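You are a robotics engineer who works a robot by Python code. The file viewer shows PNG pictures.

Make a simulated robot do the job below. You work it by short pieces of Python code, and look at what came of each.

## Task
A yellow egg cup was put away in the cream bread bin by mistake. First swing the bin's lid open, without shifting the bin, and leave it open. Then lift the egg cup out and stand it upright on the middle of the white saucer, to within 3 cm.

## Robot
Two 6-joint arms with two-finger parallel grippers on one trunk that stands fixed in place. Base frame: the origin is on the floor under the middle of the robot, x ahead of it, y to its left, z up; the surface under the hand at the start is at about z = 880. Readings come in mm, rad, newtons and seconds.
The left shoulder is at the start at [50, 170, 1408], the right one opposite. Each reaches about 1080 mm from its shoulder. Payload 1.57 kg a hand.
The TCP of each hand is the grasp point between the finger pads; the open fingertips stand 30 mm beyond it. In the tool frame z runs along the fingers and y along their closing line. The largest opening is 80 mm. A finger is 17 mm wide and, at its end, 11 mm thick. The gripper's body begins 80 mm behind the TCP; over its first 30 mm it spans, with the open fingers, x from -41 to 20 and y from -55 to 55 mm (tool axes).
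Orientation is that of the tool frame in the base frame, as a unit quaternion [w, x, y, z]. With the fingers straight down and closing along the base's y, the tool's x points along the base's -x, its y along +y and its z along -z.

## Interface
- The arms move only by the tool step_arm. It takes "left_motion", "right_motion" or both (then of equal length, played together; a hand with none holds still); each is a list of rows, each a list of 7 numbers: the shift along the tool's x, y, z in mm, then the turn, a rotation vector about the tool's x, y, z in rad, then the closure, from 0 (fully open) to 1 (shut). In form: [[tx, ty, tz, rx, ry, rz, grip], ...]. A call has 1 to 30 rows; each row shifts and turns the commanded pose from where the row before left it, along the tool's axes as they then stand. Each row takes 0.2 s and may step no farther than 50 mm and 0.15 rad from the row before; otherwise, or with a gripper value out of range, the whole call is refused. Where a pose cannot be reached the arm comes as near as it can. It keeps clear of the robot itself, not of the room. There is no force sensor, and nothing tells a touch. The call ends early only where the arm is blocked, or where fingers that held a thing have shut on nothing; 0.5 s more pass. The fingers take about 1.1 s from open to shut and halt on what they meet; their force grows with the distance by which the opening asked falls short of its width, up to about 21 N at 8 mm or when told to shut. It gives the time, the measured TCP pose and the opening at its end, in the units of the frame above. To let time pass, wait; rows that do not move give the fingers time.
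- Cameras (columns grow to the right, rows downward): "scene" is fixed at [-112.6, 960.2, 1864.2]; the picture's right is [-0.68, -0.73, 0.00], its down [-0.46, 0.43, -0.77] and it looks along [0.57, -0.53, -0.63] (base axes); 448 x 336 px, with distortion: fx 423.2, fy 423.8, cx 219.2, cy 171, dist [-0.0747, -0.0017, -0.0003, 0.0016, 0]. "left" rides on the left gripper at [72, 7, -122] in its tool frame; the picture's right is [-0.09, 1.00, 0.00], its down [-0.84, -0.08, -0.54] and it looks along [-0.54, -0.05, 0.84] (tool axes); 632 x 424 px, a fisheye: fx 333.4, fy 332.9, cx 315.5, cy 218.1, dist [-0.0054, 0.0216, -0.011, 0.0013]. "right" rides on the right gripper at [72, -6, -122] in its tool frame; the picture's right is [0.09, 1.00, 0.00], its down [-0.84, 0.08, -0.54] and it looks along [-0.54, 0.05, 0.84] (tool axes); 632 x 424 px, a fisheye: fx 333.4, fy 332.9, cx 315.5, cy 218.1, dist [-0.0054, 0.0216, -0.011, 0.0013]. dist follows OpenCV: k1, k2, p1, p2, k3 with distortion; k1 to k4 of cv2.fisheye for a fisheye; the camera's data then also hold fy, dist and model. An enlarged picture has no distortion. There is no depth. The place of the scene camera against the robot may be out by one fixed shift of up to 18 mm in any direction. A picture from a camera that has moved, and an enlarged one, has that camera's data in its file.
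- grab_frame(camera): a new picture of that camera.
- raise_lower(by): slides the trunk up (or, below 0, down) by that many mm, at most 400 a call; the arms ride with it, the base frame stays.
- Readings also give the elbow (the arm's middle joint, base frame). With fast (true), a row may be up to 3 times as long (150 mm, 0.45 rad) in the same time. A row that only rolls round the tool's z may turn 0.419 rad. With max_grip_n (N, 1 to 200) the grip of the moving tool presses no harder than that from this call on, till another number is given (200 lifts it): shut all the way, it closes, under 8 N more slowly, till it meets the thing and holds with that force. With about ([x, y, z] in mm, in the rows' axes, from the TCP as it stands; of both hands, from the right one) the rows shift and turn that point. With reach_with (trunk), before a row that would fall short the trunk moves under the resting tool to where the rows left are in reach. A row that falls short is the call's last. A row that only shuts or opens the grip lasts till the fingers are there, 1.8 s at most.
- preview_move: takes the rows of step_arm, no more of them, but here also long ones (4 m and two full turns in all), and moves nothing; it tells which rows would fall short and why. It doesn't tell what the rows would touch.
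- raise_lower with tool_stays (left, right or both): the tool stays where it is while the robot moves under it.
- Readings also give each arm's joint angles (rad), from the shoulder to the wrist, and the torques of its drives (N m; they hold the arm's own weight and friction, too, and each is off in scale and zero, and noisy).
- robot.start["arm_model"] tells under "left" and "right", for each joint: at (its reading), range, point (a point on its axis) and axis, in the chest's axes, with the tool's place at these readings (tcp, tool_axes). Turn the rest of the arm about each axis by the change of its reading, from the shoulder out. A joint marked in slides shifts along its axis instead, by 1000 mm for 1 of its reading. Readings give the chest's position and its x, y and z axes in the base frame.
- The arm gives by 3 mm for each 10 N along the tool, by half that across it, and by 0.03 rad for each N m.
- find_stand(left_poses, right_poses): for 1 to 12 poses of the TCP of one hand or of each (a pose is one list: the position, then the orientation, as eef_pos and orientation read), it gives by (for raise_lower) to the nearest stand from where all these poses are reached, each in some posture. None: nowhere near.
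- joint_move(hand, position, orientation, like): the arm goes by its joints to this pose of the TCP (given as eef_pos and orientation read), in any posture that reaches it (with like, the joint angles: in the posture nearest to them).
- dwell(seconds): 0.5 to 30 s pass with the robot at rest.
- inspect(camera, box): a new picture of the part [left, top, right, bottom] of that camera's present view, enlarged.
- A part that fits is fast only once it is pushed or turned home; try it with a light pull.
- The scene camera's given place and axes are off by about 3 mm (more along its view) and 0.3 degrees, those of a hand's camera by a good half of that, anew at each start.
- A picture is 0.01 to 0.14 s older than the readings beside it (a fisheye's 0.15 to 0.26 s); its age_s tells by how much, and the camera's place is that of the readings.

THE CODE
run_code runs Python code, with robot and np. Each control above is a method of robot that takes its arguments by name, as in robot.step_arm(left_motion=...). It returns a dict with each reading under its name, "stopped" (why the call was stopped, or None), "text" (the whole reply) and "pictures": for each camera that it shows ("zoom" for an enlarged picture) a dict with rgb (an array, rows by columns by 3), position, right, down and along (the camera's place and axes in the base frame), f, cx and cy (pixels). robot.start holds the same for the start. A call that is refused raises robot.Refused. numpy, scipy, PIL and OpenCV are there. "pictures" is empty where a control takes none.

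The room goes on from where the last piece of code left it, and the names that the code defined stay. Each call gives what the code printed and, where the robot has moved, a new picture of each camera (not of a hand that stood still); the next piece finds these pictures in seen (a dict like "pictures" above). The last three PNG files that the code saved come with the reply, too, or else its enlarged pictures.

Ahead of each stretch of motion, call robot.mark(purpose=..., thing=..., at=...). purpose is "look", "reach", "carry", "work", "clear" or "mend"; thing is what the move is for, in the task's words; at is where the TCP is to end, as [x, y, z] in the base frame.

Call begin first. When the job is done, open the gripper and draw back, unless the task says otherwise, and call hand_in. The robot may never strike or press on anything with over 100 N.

Request:
begin()

```text
The code runs in /workdir/runs/start0.
t: 0.0
left_eef_pos: [281.5, 604.6, 1187.5]
left_orientation: [-0.001, 0.0, 1.0, 0.0]
left_width: 80.1
left_joint angles: [1.08, 0.0, 0.054, 0.037, 0.0, -1.571, -1.08]
left_joint torques: [-0.04, -0.06, 0.01, 0.02, -0.03, -0.01, 0.01]
left_elbow: [234.4, 515.7, 1409.8]
right_eef_pos: [641.3, -56.0, 1187.8]
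right_orientation: [0.001, 0.0, 1.0, -0.001]
right_width: 80.0
right_joint angles: [-0.188, 0.0, 0.087, 0.113, 0.0, -1.571, 0.188]
right_joint torques: [0.02, -0.16, -0.08, 0.02, 0.02, -0.03, -0.01]
right_elbow: [541.8, -77.1, 1410.5]
trunk travel left (down, up): [-913.0, 57.0]
chest position: [-0.1, 1.5, 1407.2]
chest axes: [[1.0, 0.0, -0.0001], [0.0, 1.0, -0.0008], [0.0001, 0.0008, 1.0]]
at 0 s; pictures: scene, right, left
```

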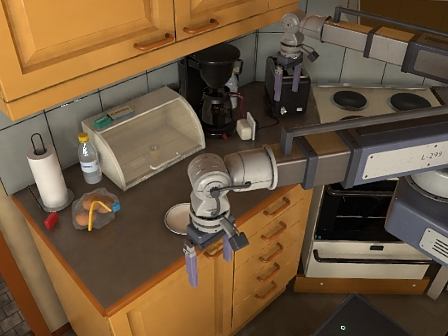

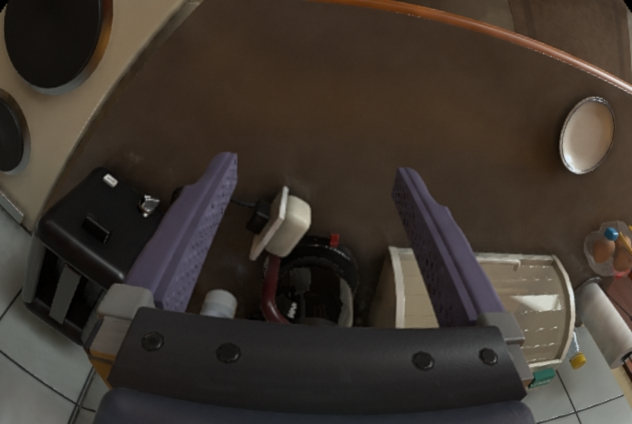

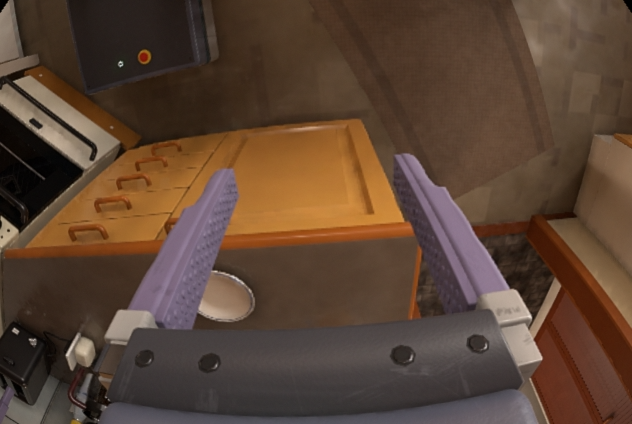

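```python
import json
print(robot.start.keys())
print(json.dumps(robot.start['arm_model'],default=lambda x:np.array(x).tolist()))
for k,v in robot.start['pictures'].items():
    print(k,{a:b for a,b in v.items() if a!='rgb'})
z1=robot.inspect(camera='scene',box=[70,75,220,195])
z2=robot.inspect(camera='right',box=[370,220,610,400])
z3=robot.inspect(camera='scene',box=[125,130,200,186])
for z in (z1,z2,z3): print(z['text'], {a:b for a,b in z['pictures']['zoom'].items() if a!='rgb'}, z['pictures']['zoom']['rgb'].shape)
```

```text
dict_keys(['stopped', 'text', 't', 'left_eef_pos', 'left_orientation', 'left_width', 'left_joint angles', 'left_joint torques', 'left_elbow', 'right_eef_pos', 'right_orientation', 'right_width', 'right_joint angles', 'right_joint torques', 'right_elbow', 'trunk travel left (down, up)', 'chest position', 'chest axes', 'pictures', 'arm_model'])
{"left": {"at": [1.08001, 0.0, 0.05445, 0.03683, 0.0, -1.57097, -1.08001], "range": [[-1.8675, 1.8675], [0.0, 0.0], [0.0, 0.24435], [0.0, 0.24435], [-2.86234, 2.86234], [-2.00713, 2.00713], [-3.00197, 3.00197]], "point": [[49.9, 169.0, -109.2], [49.9, 168.9, 0.8], [207.5, 464.0, 1.0], [234.3, 514.2, 1.1], [234.3, 514.2, 1.1], [281.5, 602.3, 1.2], [281.5, 602.4, -63.8]], "axis": [[-0.0001, -0.0008, 1.0], [0.0, 0.0, 0.0], [0.4713, 0.882, 0.0007], [0.4713, 0.882, 0.0007], [-0.4713, -0.882, -0.0007], [0.882, -0.4713, -0.0003], [0.0, -0.0007, 1.0]], "slides": [false, false, true, true, false, false, false], "tcp": [281.5, 602.5, -218.8], "tool_axes": [[-1.0, 0.0, 0.0], [0.0, 1.0, 0.0007], [0.0, 0.0007, -1.0]]}, "right": {"at": [-0.1885, 0.0, 0.08779, 0.11414, 0.0, -1.5708, 0.18867], "range": [[-1.8675, 1.8675], [0.0, 0.0], [0.0, 0.24435], [0.0, 0.24435], [-2.86234, 2.86234], [-2.00713, 2.00713], [-3.00197, 3.00197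]], "point": [[49.9, -171.0, -109.4], [49.9, -171.1, 0.6], [411.2, -102.1, 0.6], [543.0, -77.0, 0.7], [543.0, -77.0, 0.7], [641.3, -58.2, 0.7], [641.3, -58.2, -64.3]], "axis": [[0.0001, 0.0008, -1.0], [0.0, 0.0, 0.0], [0.9823, 0.1874, 0.0002], [0.9823, 0.1874, 0.0002], [0.9823, 0.1874, 0.0002], [0.1874, -0.9823, -0.0007], [0.0001, 0.0007, -1.0]], "slides": [false, false, true, true, false, false, false], "tcp": [641.3, -58.1, -219.3], "tool_axes": [[-1.0, 0.0001, -0.0001], [0.0001, 1.0, 0.0007], [0.0001, 0.0007, -1.0]]}}
scene {'position': array([-112.6,  960.2, 1864.2]), 'right': array([-0.6806, -0.7327,  0.    ]), 'down': array([-0.4638,  0.4308, -0.7742]), 'along': array([ 0.5672, -0.5269, -0.633 ]), 'f': 423.2, 'cx': 219.2, 'cy': 171.0, 'fy': 423.8, 'dist': array([-0.0747, -0.0017, -0.0003,  0.0016,  0.    ]), 'model': 'radial', 'age_s': 0.026}
right {'position': array([ 570.6,  -61.8, 1308. ]), 'right': array([-0.0918,  0.9958, -0.0013]), 'down': array([0.8367, 0.0779, 0.5423]), 'along': array([ 0.54  ,  0.0487, -0.8403]), 'f': 333.4, 'cx': 315.5, 'cy': 218.1, 'fy': 332.9, 'dist': array([-0.0054,  0.0216, -0.011 ,  0.0013]), 'model': 'fisheye', 'age_s': 0.239}
left {'position': array([ 209.3,  611.9, 1309. ]), 'right': array([9.190e-02, 9.957e-01, 8.000e-04]), 'down': array([ 0.8367, -0.0777,  0.5421]), 'along': array([ 0.54  , -0.0492, -0.8403]), 'f': 333.4, 'cx': 315.5, 'cy': 218.1, 'fy': 332.9, 'dist': array([-0.0054,  0.0216, -0.011 ,  0.0013]), 'model': 'fisheye', 'age_s': 0.193}
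2.74 times; it has an f, cx and cy of its own {'position': array([-112.6,  960.2, 1864.2]), 'right': array([-0.6806, -0.7327,  0.    ]), 'down': array([-0.4638,  0.4308, -0.7742]), 'along': array([ 0.5672, -0.5269, -0.633 ]), 'f': 1159.5, 'cx': 430.5, 'cy': 266.3, 'age_s': 0.026} (333, 448, 3)
1.51 times; it has an f, cx and cy of its own {'position': array([ 570.6,  -61.8, 1308. ]), 'right': array([-0.0918,  0.9958, -0.0013]), 'down': array([0.8367, 0.0779, 0.5423]), 'along': array([ 0.54  ,  0.0487, -0.8403]), 'f': 503.4, 'cx': -83.2, 'cy': 93.3, 'age_s': 0.239} (632, 632, 3)
5.92 times; it has an f, cx and cy of its own {'position': array([-112.6,  960.2, 1864.2]), 'right': array([-0.6806, -0.7327,  0.    ]), 'down': array([-0.4638,  0.4308, -0.7742]), 'along': array([ 0.5672, -0.5269, -0.633 ]), 'f': 2507.0, 'cx': 561.5, 'cy': 243.7, 'age_s': 0.026} (333, 448, 3)
at 0 s; pictures: 002_zoom.png, 003_zoom.png, 004_zoom.png
```

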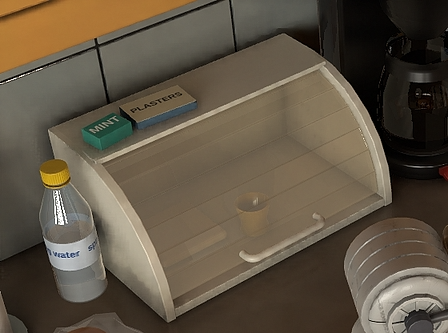

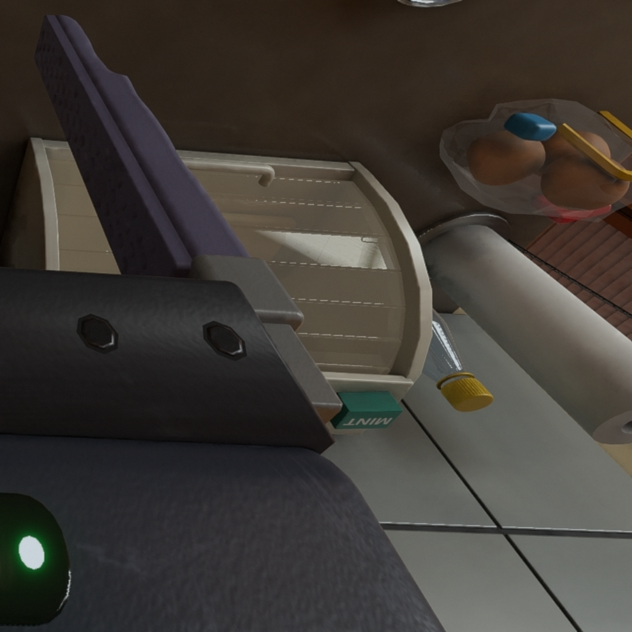

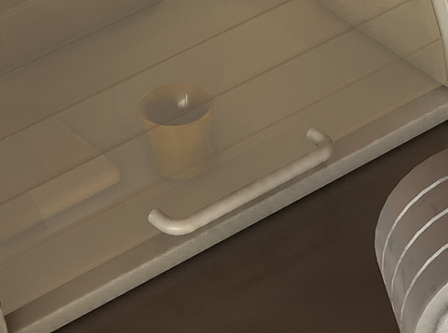

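```python
import cv2
from PIL import Image, ImageDraw
from scipy.spatial.transform import Rotation as Rot
from scipy.optimize import least_squares
np.set_printoptions(precision=3,suppress=True,linewidth=150)
def camR(p): return np.array([p['right'],p['down'],p['along']]).T
def Kmat(p): return np.array([[p['f'],0,p['cx']],[0,p.get('fy',p['f']),p['cy']],[0,0,1.]])
def ray(p,uv):
    uv=np.array(uv,float).reshape(1,1,2)
    m=p.get('model')
    if m=='fisheye':
        # own inversion
        x=(uv[0,0,0]-p['cx'])/p['f'];y=(uv[0,0,1]-p['cy'])/p['fy'];td=np.hypot(x,y);k=p['dist'];t=td
        for i in range(30): t=td/(1+k[0]*t**2+k[1]*t**4+k[2]*t**6+k[3]*t**8)
        d=np.array([x/td*np.sin(t),y/td*np.sin(t),np.cos(t)])
    elif m=='radial':
        n=cv2.undistortPoints(uv,Kmat(p),np.array(p['dist']))[0,0]; d=np.array([*n,1])
    else:
        d=np.array([(uv[0,0,0]-p['cx'])/p['f'],(uv[0,0,1]-p['cy'])/p['f'],1])
    d=camR(p)@d
    return np.array(p['position']),d/np.linalg.norm(d)
def proj(p,P):
    P=np.atleast_2d(np.array(P,float)); c=(P-p['position'])@camR(p)
    m=p.get('model')
    if m=='fisheye':
        r=np.hypot(c[:,0],c[:,1]);t=np.arctan2(r,c[:,2]);k=p['dist'];td=t*(1+k[0]*t**2+k[1]*t**4+k[2]*t**6+k[3]*t**8)
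        return np.c_[p['cx']+p['f']*td*c[:,0]/r,p['cy']+p['fy']*td*c[:,1]/r]
    if m=='radial':
        return cv2.projectPoints(c,np.zeros(3),np.zeros(3),Kmat(p),np.array(p['dist']))[0][:,0]
    return np.c_[p['cx']+p['f']*c[:,0]/c[:,2],p['cy']+p['f']*c[:,1]/c[:,2]]
def onz(p,uv,z):
    o,d=ray(p,uv); return o+d*(z-o[2])/d[2]
def tri(*obs):
    A=np.zeros((3,3));b=np.zeros(3);rs=[ray(p,uv) for p,uv in obs]
    for o,d in rs:
        M=np.eye(3)-np.outer(d,d);A+=M;b+=M@o
    X=np.linalg.solve(A,b)
    return X,[round(float(np.linalg.norm(np.cross(X-o,d))),1) for o,d in rs]
def zoom(cam,box): return robot.inspect(camera=cam,box=box)['pictures']['zoom']
def show(p,name,s=2,gain=1.0,pts=None,grid=50,lines=None,crop=None):
    a=np.clip(p['rgb'].astype(float)*gain,0,255).astype(np.uint8)
    im=Image.fromarray(a).resize((int(a.shape[1]*s),int(a.shape[0]*s)),Image.BICUBIC); d=ImageDraw.Draw(im)
    T=lambda u:(u+.5)*s-.5
    if grid:
        for x in range(0,a.shape[1],grid):
            d.line([(T(x),0),(T(x),6)],fill=(255,255,0)); d.text((T(x)+2,6),str(x),fill=(255,255,0))
        for y in range(0,a.shape[0],grid):
            d.line([(0,T(y)),(6,T(y))],fill=(255,255,0)); d.text((8,T(y)),str(y),fill=(255,255,0))
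    if pts is not None:
        for u,v in proj(p,pts): d.ellipse([T(u)-2,T(v)-2,T(u)+2,T(v)+2],outline=(255,0,0))
    if lines is not None:
        for L in lines: d.line([(T(u),T(v)) for u,v in proj(p,L)],fill=(0,255,0))
    if crop: im=im.crop([int(c*s) for c in crop])
    im.save(name)
S0=robot.start['pictures']
Z1=z1['pictures']['zoom'];Z2=z2['pictures']['zoom'];Z3=z3['pictures']['zoom']
Z4=zoom('scene',[75,110,150,195]);Z5=zoom('scene',[145,80,215,160])
show(Z1,'a.png',3,1.4);show(Z4,'b.png',2.5,1.4);show(Z5,'c.png',2.5,1.4)
```

```text
at 0 s; pictures: a.png, b.png, c.png
```

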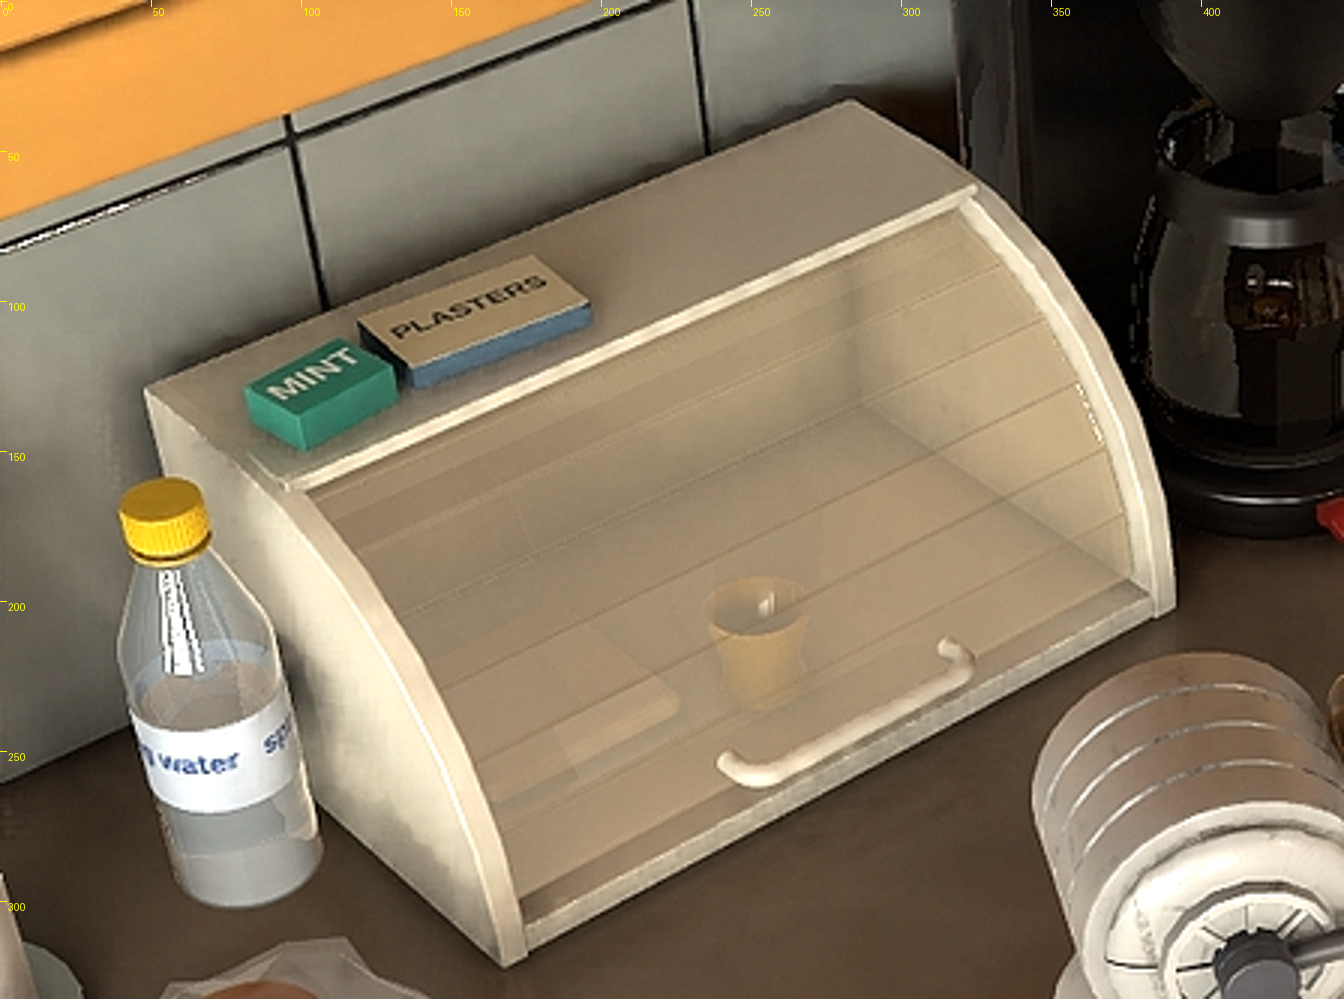

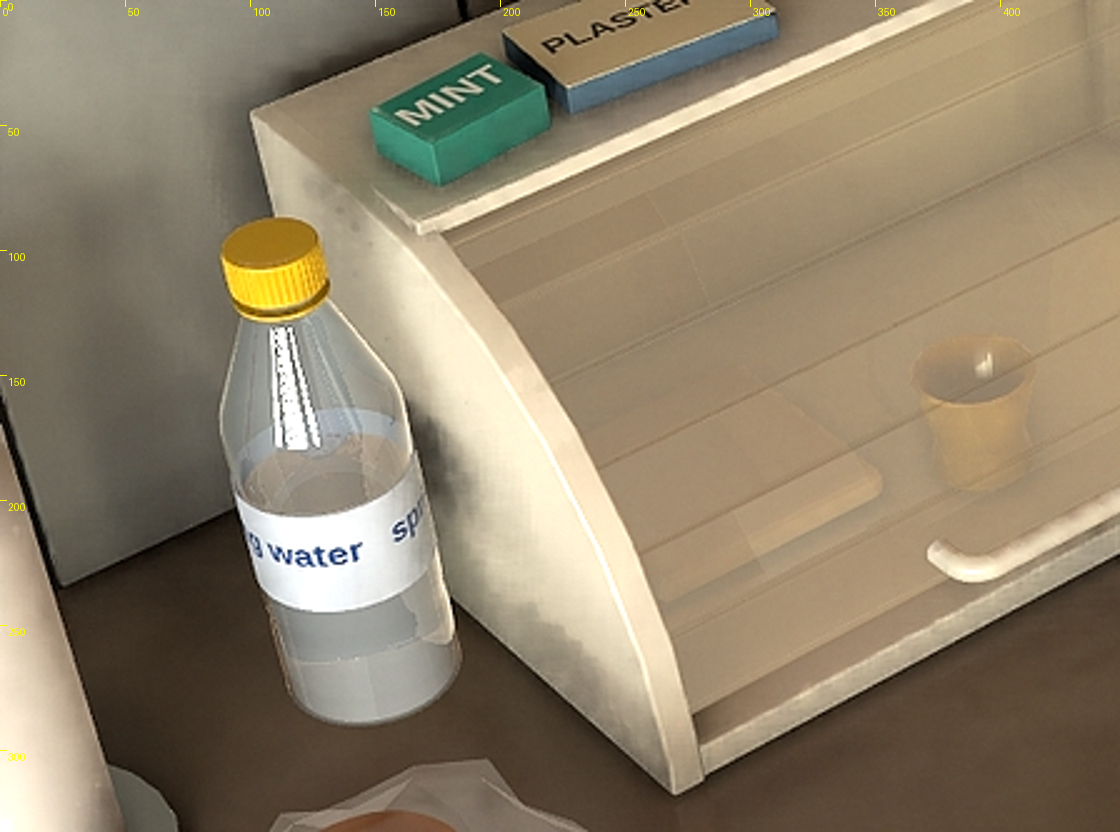

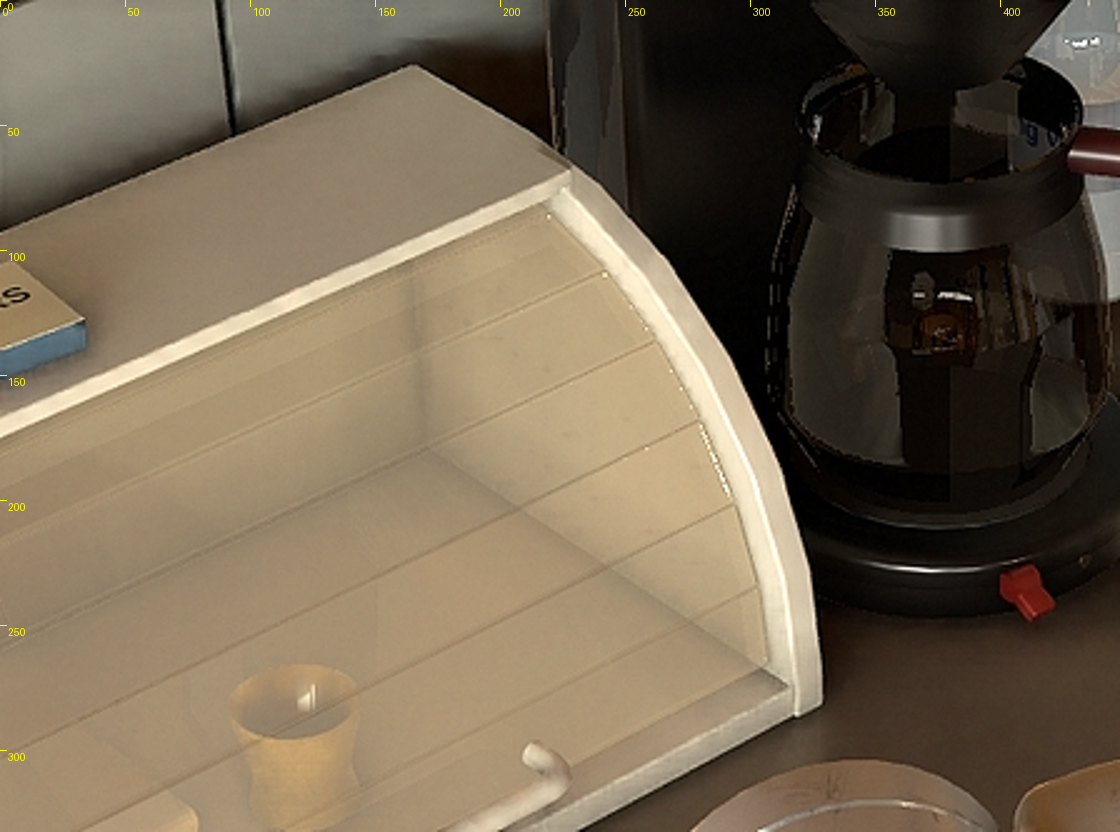

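```python
Z6=zoom('right',[470,235,600,395]);Z7=zoom('right',[360,230,460,335]);Z8=zoom('right',[545,85,630,185]);Z9=zoom('left',[180,255,275,335]);Z10=zoom('scene',[150,185,225,245])
show(Z6,'a.png',2,1.4);show(Z7,'b.png',1.5,1.4);show(Z2,'c.png',2,1.4)
```

```text
at 0 s; pictures: a.png, b.png, c.png
```

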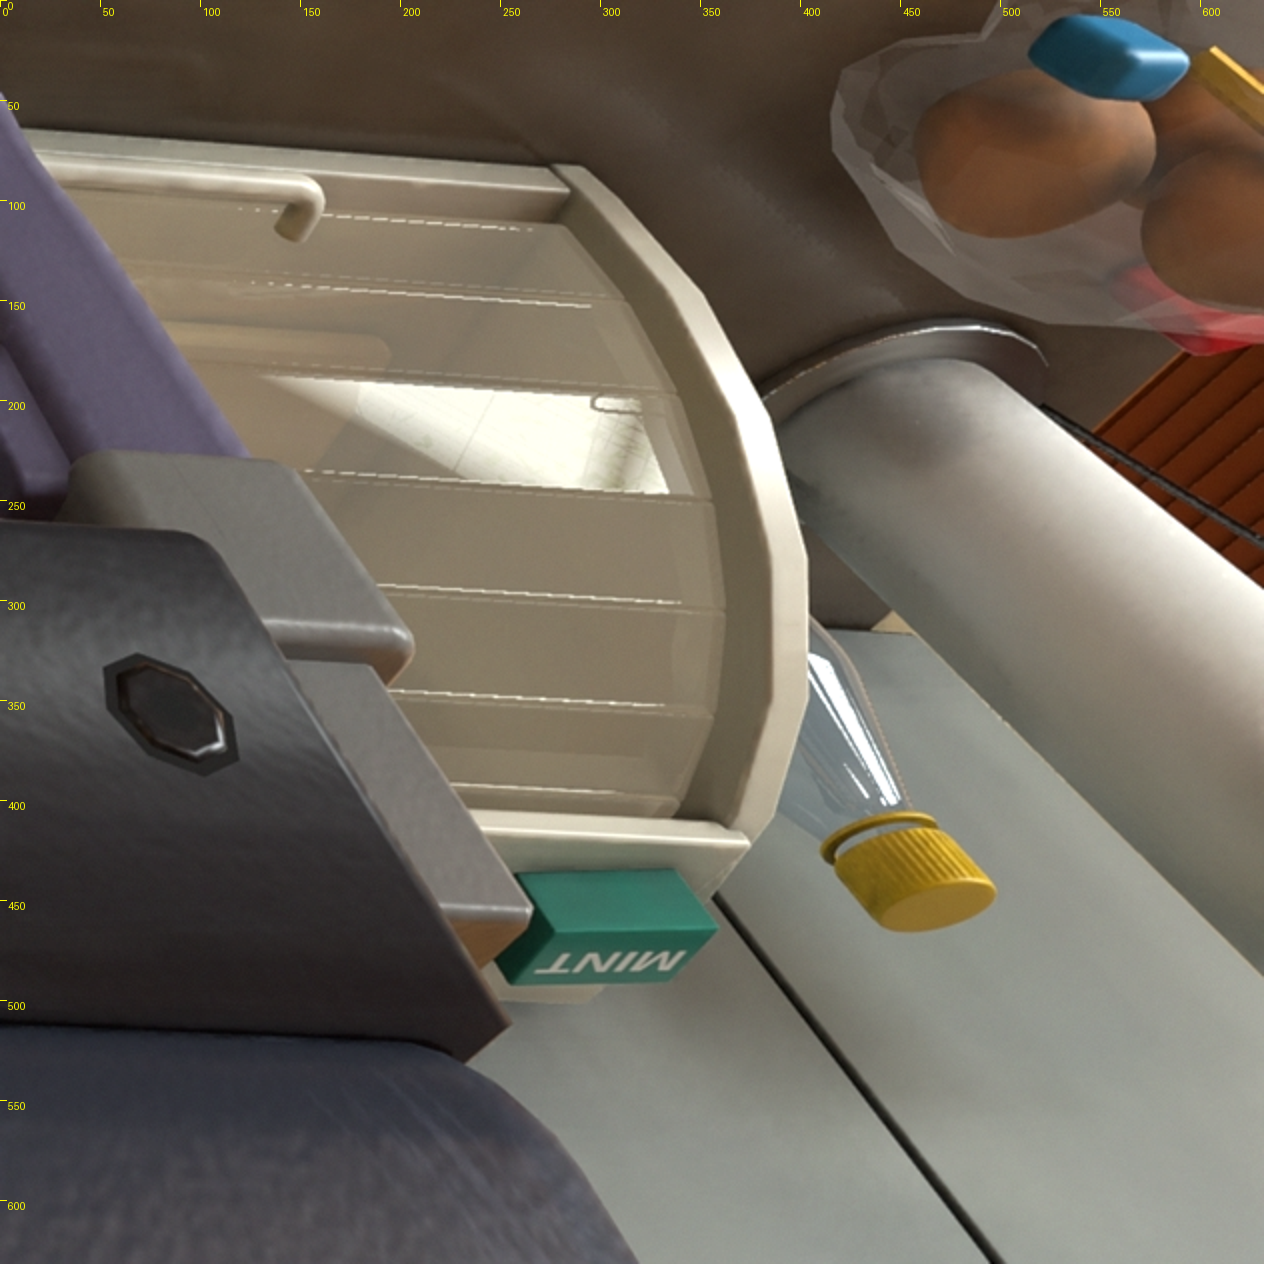

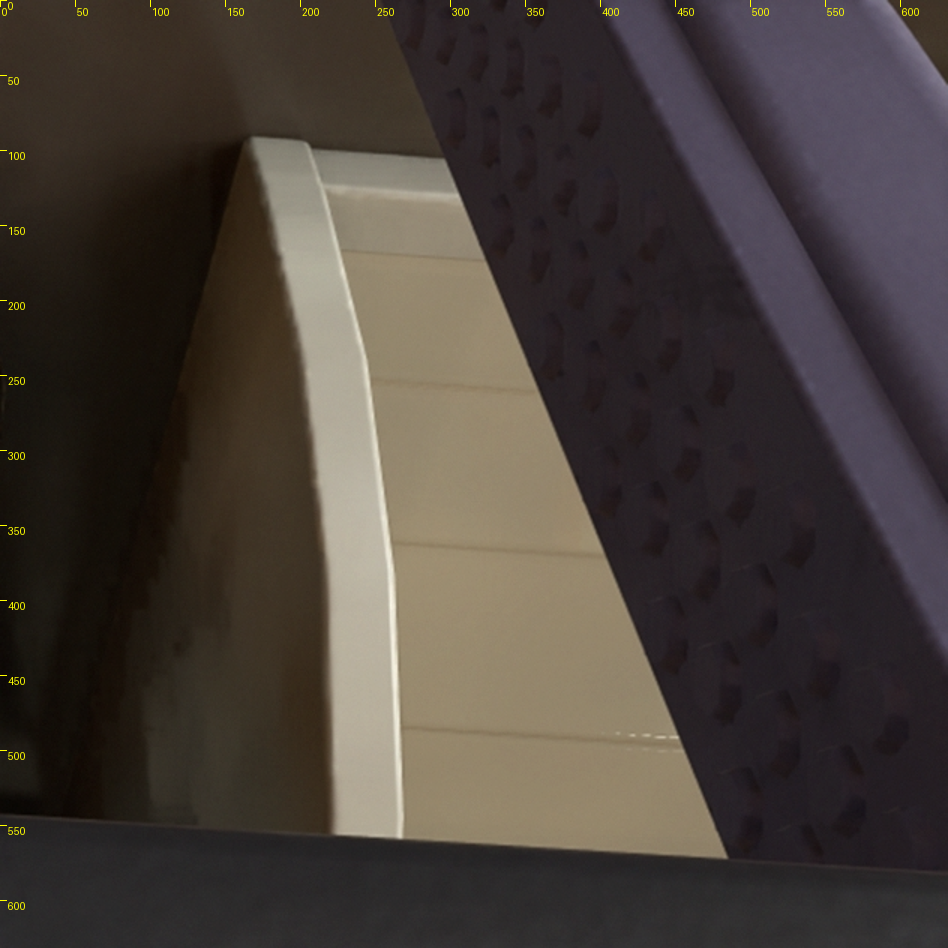

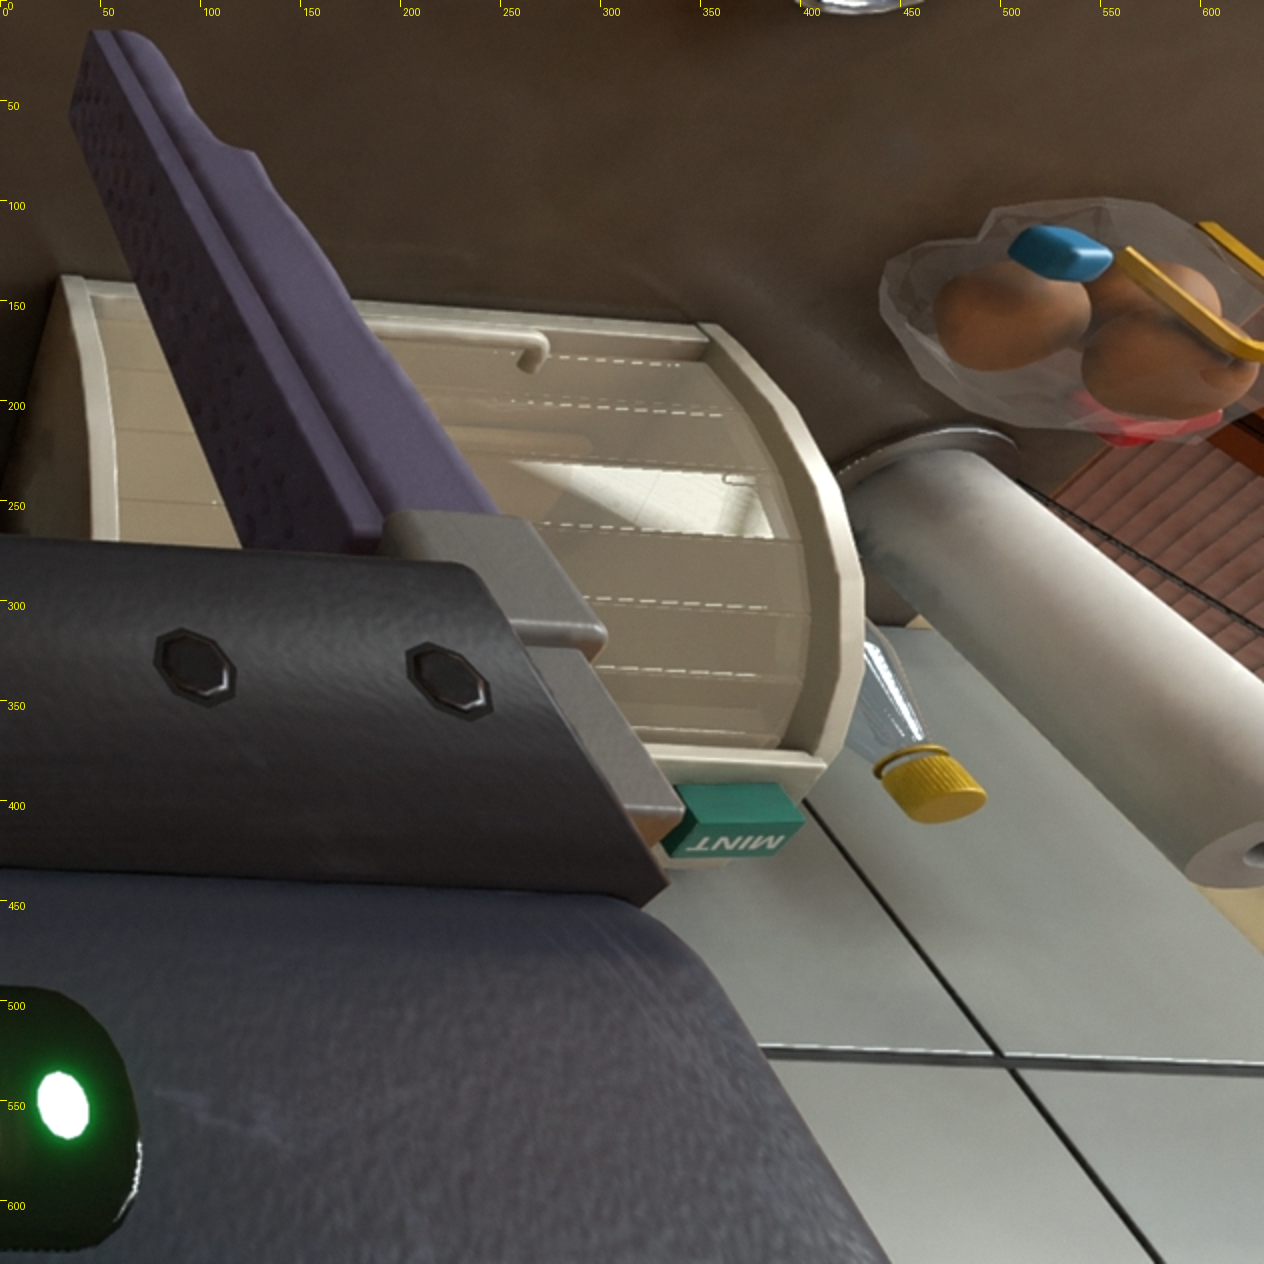

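```python
show(Z8,'a2.png',1.5,1.2);show(Z9,'b2.png',1.5,1.2);show(Z10,'c2.png',2,1.2)
```

```text
at 0 s; pictures: a2.png, b2.png, c2.png
```

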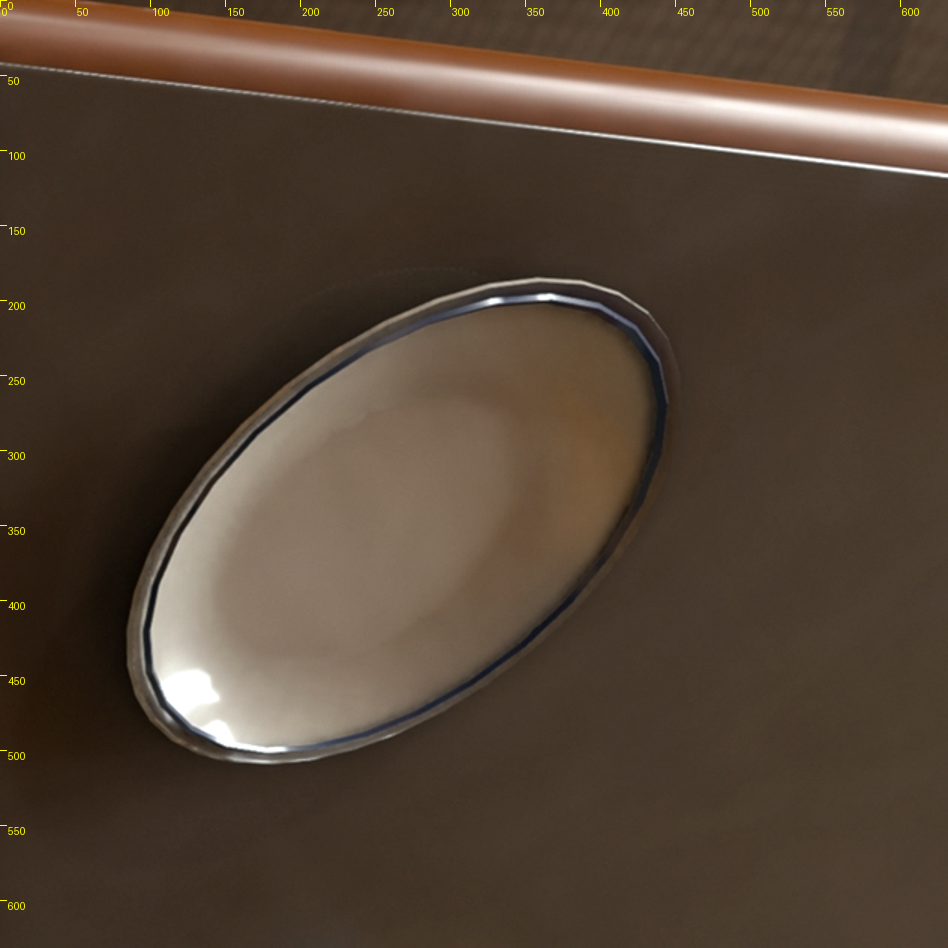

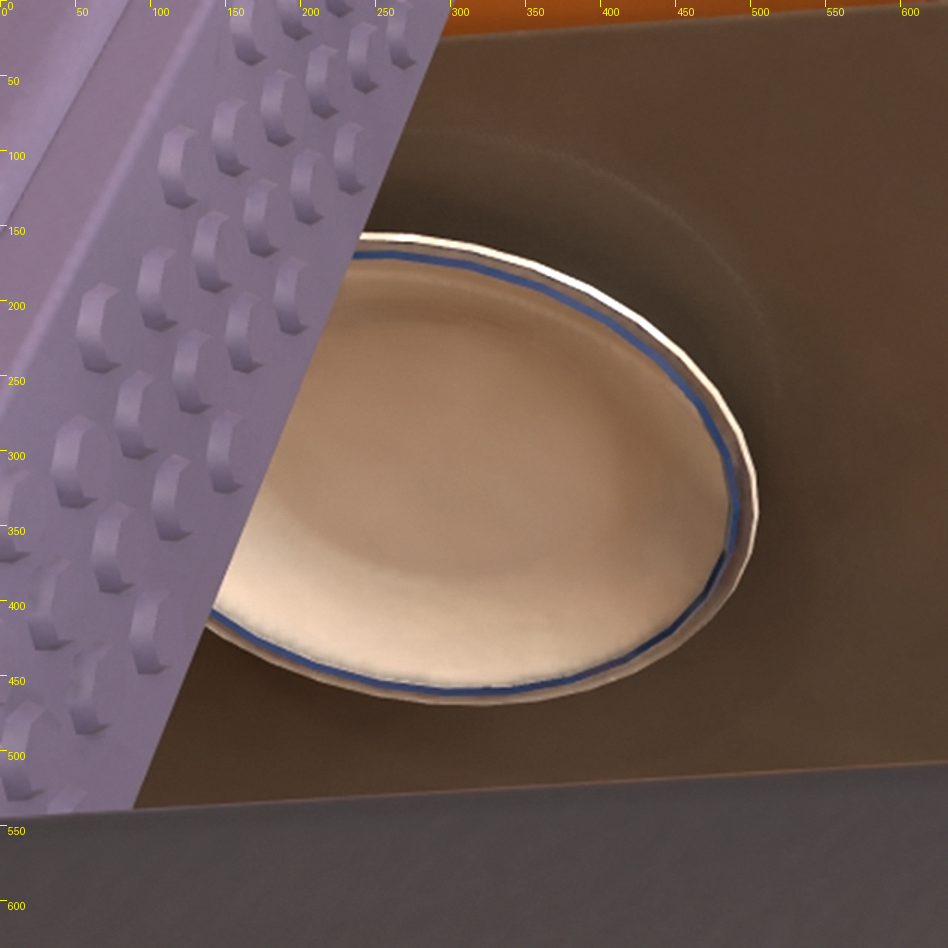

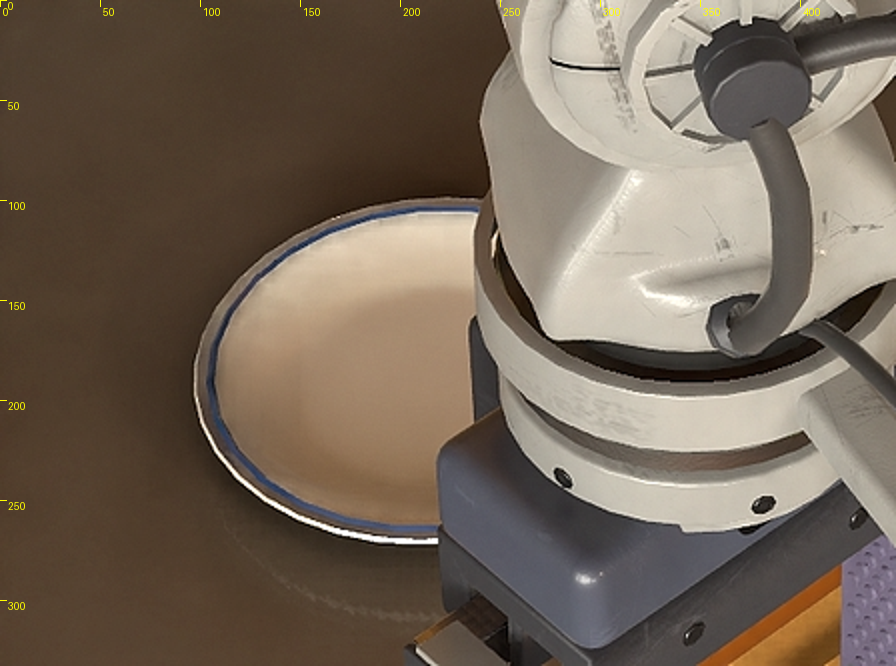

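```python
def U(x,y,s): return ((x+.5)/s-.5,(y+.5)/s-.5)
corr={
'LFBo':[(Z4,U(677,795,2.5)),(Z6,U(582,166,2))],
'LFBi':[(Z4,U(705,779,2.5)),(Z6,U(551,164,2))],
'RFBo':[(Z5,U(823,704,2.5)),(Z7,U(249,137,1.5))],
'RFBi':[(Z5,U(796,716,2.5)),(Z7,U(308,141,1.5))],
'TFL':[(Z4,U(417,221,2.5)),(Z6,U(750,845,2))],
'm1':[(Z4,U(436,152,2.5)),(Z6,U(718,929,2))],
'm2':[(Z4,U(547,92,2.5)),(Z6,U(555,930,2))],
'm3':[(Z4,U(371,110,2.5)),(Z6,U(669,981,2))],
'TBL':[(Z4,U(251,112,2.5)),(Z6,U(592,1001,2))],
'cap':[(Z4,U(270,243,2.5)),(Z6,U(937,905,2))],
'hL':[(Z4,U(937,551,2.5)),(Z6,U(290,232,2))]}
for k,v in corr.items(): print(k,*tri(*v))
# saucer blue line
sr=[U(*p,1.5) for p in [(545,297),(635,328),(662,405),(640,505),(570,603),(470,682),(360,735),(275,749),(190,730),(147,635),(180,535),(255,435),(370,348),(450,312)]]
sl=[U(*p,1.5) for p in [(360,256),(470,266),(600,317),(698,405),(735,505),(708,595),(630,657),(510,689),(400,686),(315,664),(220,615)]]
ss=[U(*p,2) for p in [(470,209),(400,212),(320,236),(250,287),(215,350),(215,415),(250,472),(310,509),(380,526),(430,529)]]
def res(x,sets):
    return np.concatenate([[np.linalg.norm(onz(p,u,x[2])[:2]-x[:2])-x[3] for u in L] for p,L in sets])
for sets in ([(Z8,sr),(Z9,sl)],[(Z8,sr),(Z10,ss)]):
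    r=least_squares(res,[500,450,900,65],args=(sets,)); print(r.x,np.abs(r.fun).max())
Z11=zoom('scene',[170,225,250,295]);Z12=zoom('scene',[260,50,320,110])
for k in ('left','right'):
    p=np.array(robot.start[k+'_eef_pos'])
    pts=[p+[dx,dy,-30] for dx in (-8.5,8.5) for dy in (-40,40)]
    show(Z11 if k=='left' else Z12,k+'.png',2.5,1.4,pts=pts)
```

```text
LFBo [898.942 463.234 882.456] [8.4, 8.4]
LFBi [899.041 451.336 882.67 ] [8.5, 8.5]
RFBo [896.586  90.494 885.418] [8.3, 8.3]
RFBi [897.319 102.952 885.138] [8.8, 8.8]
TFL [1026.668  458.118 1059.412] [9.3, 9.3]
m1 [1039.597  440.821 1076.32 ] [7.0, 7.0]
m2 [1046.189  392.269 1076.261] [7.6, 7.6]
m3 [1073.78   445.793 1077.671] [8.8, 8.8]
TBL [1128.431  466.571 1059.84 ] [9.2, 9.2]
cap [1030.183  509.623 1072.781] [8.9, 8.9]
hL [910.71  337.552 917.58 ] [8.7, 8.7]
[637.427 392.996 894.424  62.997] 0.7456214842280104
[-223.217   68.096 1328.182  805.205] 20.91446927118068
at 0 s; pictures: left.png, right.png
```

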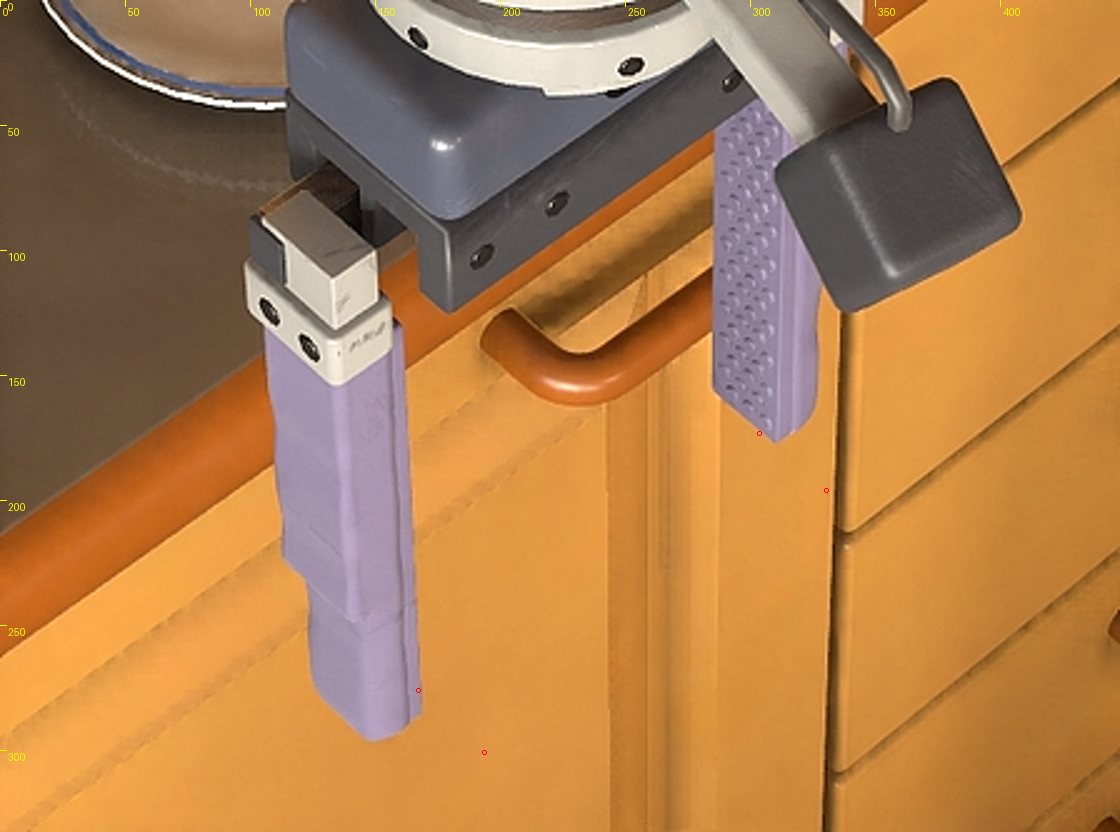

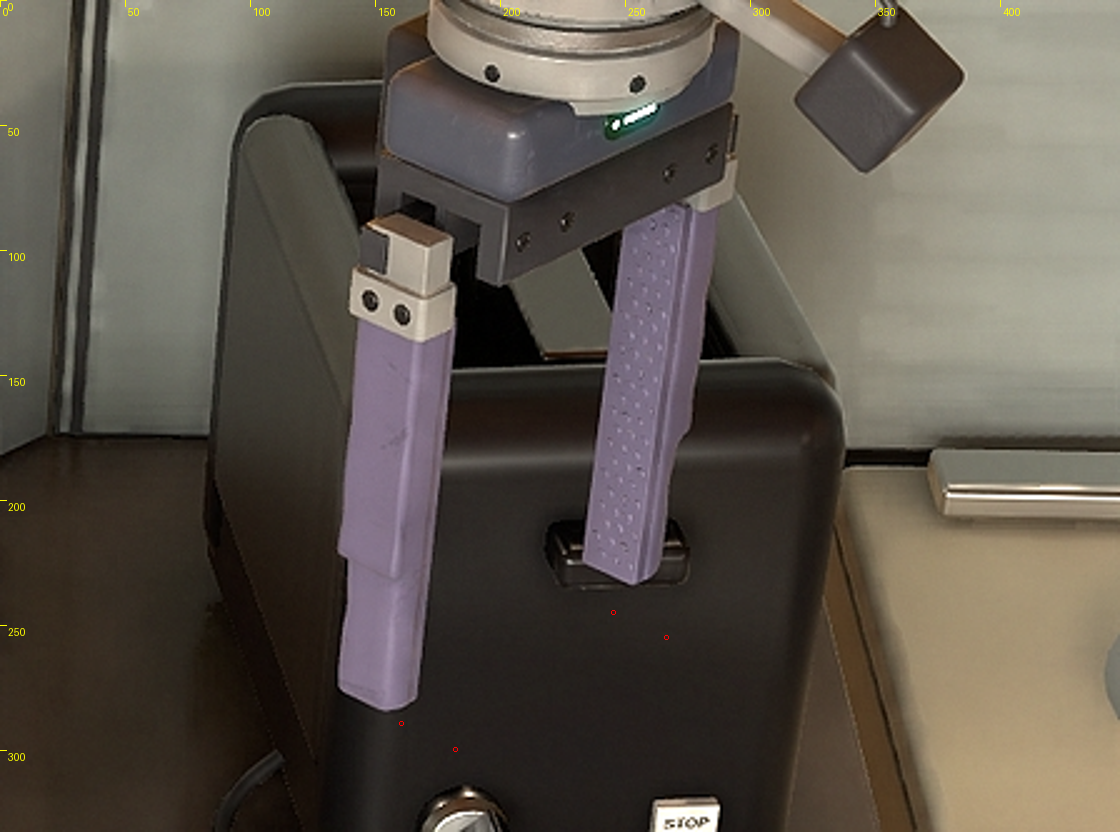

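```python
def adj(p,x):
    q=dict(p);R=Rot.from_rotvec(x[3:6]).as_matrix()
    q['position']=np.array(p['position'])+x[:3]
    for k in ('right','down','along'): q[k]=R@np.array(p[k])
    return q
pl=np.array(robot.start['left_eef_pos']);pr=np.array(robot.start['right_eef_pos'])
fing=[(Z11,U(712,388,2.5),pl+[8.5,-40,-30]),(Z11,U(777,443,2.5),pl+[-8.5,-40,-30]),(Z11,U(422,709,2.5),pl+[-8.5,40,-30]),(Z12,U(583,561,2.5),pr+[8.5,-40,-30]),(Z12,U(635,585,2.5),pr+[-8.5,-40,-30]),(Z12,U(417,698,2.5),pr+[-8.5,40,-30])]
keys=list(corr)
def resid(x):
    xs,xr,xl=x[:6],x[6:12],x[12:18];sc=x[18:22];P=x[22:].reshape(-1,3)
    r=[xs[:3]/12,xs[3:]/0.004,xr[:3]/1.5,xr[3:]/0.0025,xl[:3]/1.5,xl[3:]/0.0025]
    for p,u,X in fing: r.append((proj(adj(p,xs),X)[0]-u)/2.5)
    for k,X in zip(keys,P):
        (p,u),(p2,u2)=corr[k]
        r.append((proj(adj(p,xs),X)[0]-u)/1.2); r.append((proj(adj(p2,xr),X)[0]-u2)/1.2)
    r.append(res(sc,[(adj(Z8,xr),sr),(adj(Z9,xl),sl),(adj(Z10,xs),ss)])/0.7)
    r.append((P[:4,2]-P[:4,2].mean())/0.3)
    return np.concatenate(r)
x0=np.r_[np.zeros(18),637,393,894,63,np.concatenate([tri(*corr[k])[0] for k in keys])]
r=least_squares(resid,x0,x_scale='jac');x=r.x
print(r.cost,x[:6],x[6:12],x[12:18],x[18:22],sep='\n')
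for k,X in zip(keys,x[22:].reshape(-1,3)): print(k,X)
XS=x[:6].copy();XR=x[6:12].copy();XL=x[12:18].copy();SAU=x[18:22].copy()
A=lambda p:adj(p,XS)
PT=dict(zip(keys,x[22:].reshape(-1,3)))
```

```text
12.502034850537441
[ -3.175  -7.36  -12.041   0.      0.003  -0.001]
[-0.69  -0.846  0.555  0.    -0.001  0.001]
[-0.03   0.154  0.073 -0.    -0.     0.   ]
[637.155 393.036 894.676  63.101]
LFBo [891.44  460.055 879.432]
LFBi [891.622 448.295 879.447]
RFBo [891.425  89.111 879.485]
RFBi [891.473 101.388 879.461]
TFL [1017.27   453.49  1055.655]
m1 [1029.876  436.127 1073.563]
m2 [1036.283  387.905 1073.325]
m3 [1063.643  440.981 1074.137]
TBL [1117.734  461.576 1056.359]
cap [1020.767  504.555 1069.078]
hL [903.387 335.025 913.879]
at 0 s; pictures: none, as the robot has not moved
```

```python
def onp(p,uv,ax,val):
    o,d=ray(p,uv); return o+d*(val-o[ax])/d[ax]
a=[onp(A(Z5),U(*u,2.5),1,103) for u in [(549,213),(605,272),(655,342),(699,421),(733,504),(757,586),(768,665)]]
b=[onp(adj(Z6,XR),U(*u,2),1,446.5) for u in [(565,225),(627,303),(678,398),(712,503),(725,612),(714,714),(680,802)]][::-1]
for L in (a,b):
    L=np.array(L);print(L)
    r=least_squares(lambda x:np.hypot(L[:,0]-x[0],L[:,2]-x[1])-x[2],[1050,890,150]);print(r.x,r.fun,np.degrees(np.arctan2(L[:,2]-r.x[1],r.x[0]-L[:,0])))
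print('side',np.array([onp(adj(Z6,XR),U(*u,2),1,460) for u in [(582,166),(703,293),(768,412),(807,560),(808,699),(775,816),(718,890)]]))
print('sill',onp(A(Z5),U(789,686,2.5),1,101.4),onp(adj(Z6,XR),U(570,190,2),1,448.3),'back floor',onp(A(Z5),U(430,450,2.5),1,101.4))
print('top',onp(A(Z5),U(571,169,2.5),1,95.5),onp(A(Z5),U(571,180,2.5),1,95.5),onp(A(Z5),U(414,65,2.5),1,89.1))
show(A(Z3),'a.png',3,1.5)
Z13=zoom('scene',[0,0,300,140]);show(Z13,'b.png',3,1.2)
show(S0['scene'],'c.png',3,1.3)
```

```text
[[1022.167  103.    1039.247]
 [ 990.654  103.    1028.097]
 [ 963.384  103.    1010.738]
 [ 939.951  103.     987.899]
 [ 922.305  103.     960.435]
 [ 910.22   103.     930.244]
 [ 905.419  103.     897.004]]
[1057.951  890.887  152.691] [-0.077  0.133 -0.025  0.067 -0.255  0.193 -0.037] [76.439 63.874 51.725 39.425 27.145 14.918  2.296]
[[1021.515  446.5   1039.869]
 [ 989.813  446.5   1029.277]
 [ 961.909  446.5   1012.358]
 [ 938.522  446.5    989.506]
 [ 920.789  446.5    962.215]
 [ 909.029  446.5    931.216]
 [ 903.939  446.5    898.237]]
[1053.639  893.949  149.556] [-0.142  0.068  0.227  0.054 -0.193 -0.221  0.206] [77.584 64.75  52.235 39.695 27.197 14.451  1.641]
side [[ 891.42   460.     879.327]
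 [ 896.326  460.     937.83 ]
 [ 911.322  460.     975.007]
 [ 938.179  460.    1009.678]
 [ 971.137  460.    1034.858]
 [1008.069  460.    1050.739]
 [1043.209  460.    1055.577]]
sill [895.552 101.4   891.826] [893.989 448.3   890.643] back floor [1114.058  101.4    891.808]
top [1017.09    95.5   1056.721] [1017.508   95.5   1052.008] [1119.457   89.1   1056.464]
at 0 s; pictures: a.png, b.png, c.png
```

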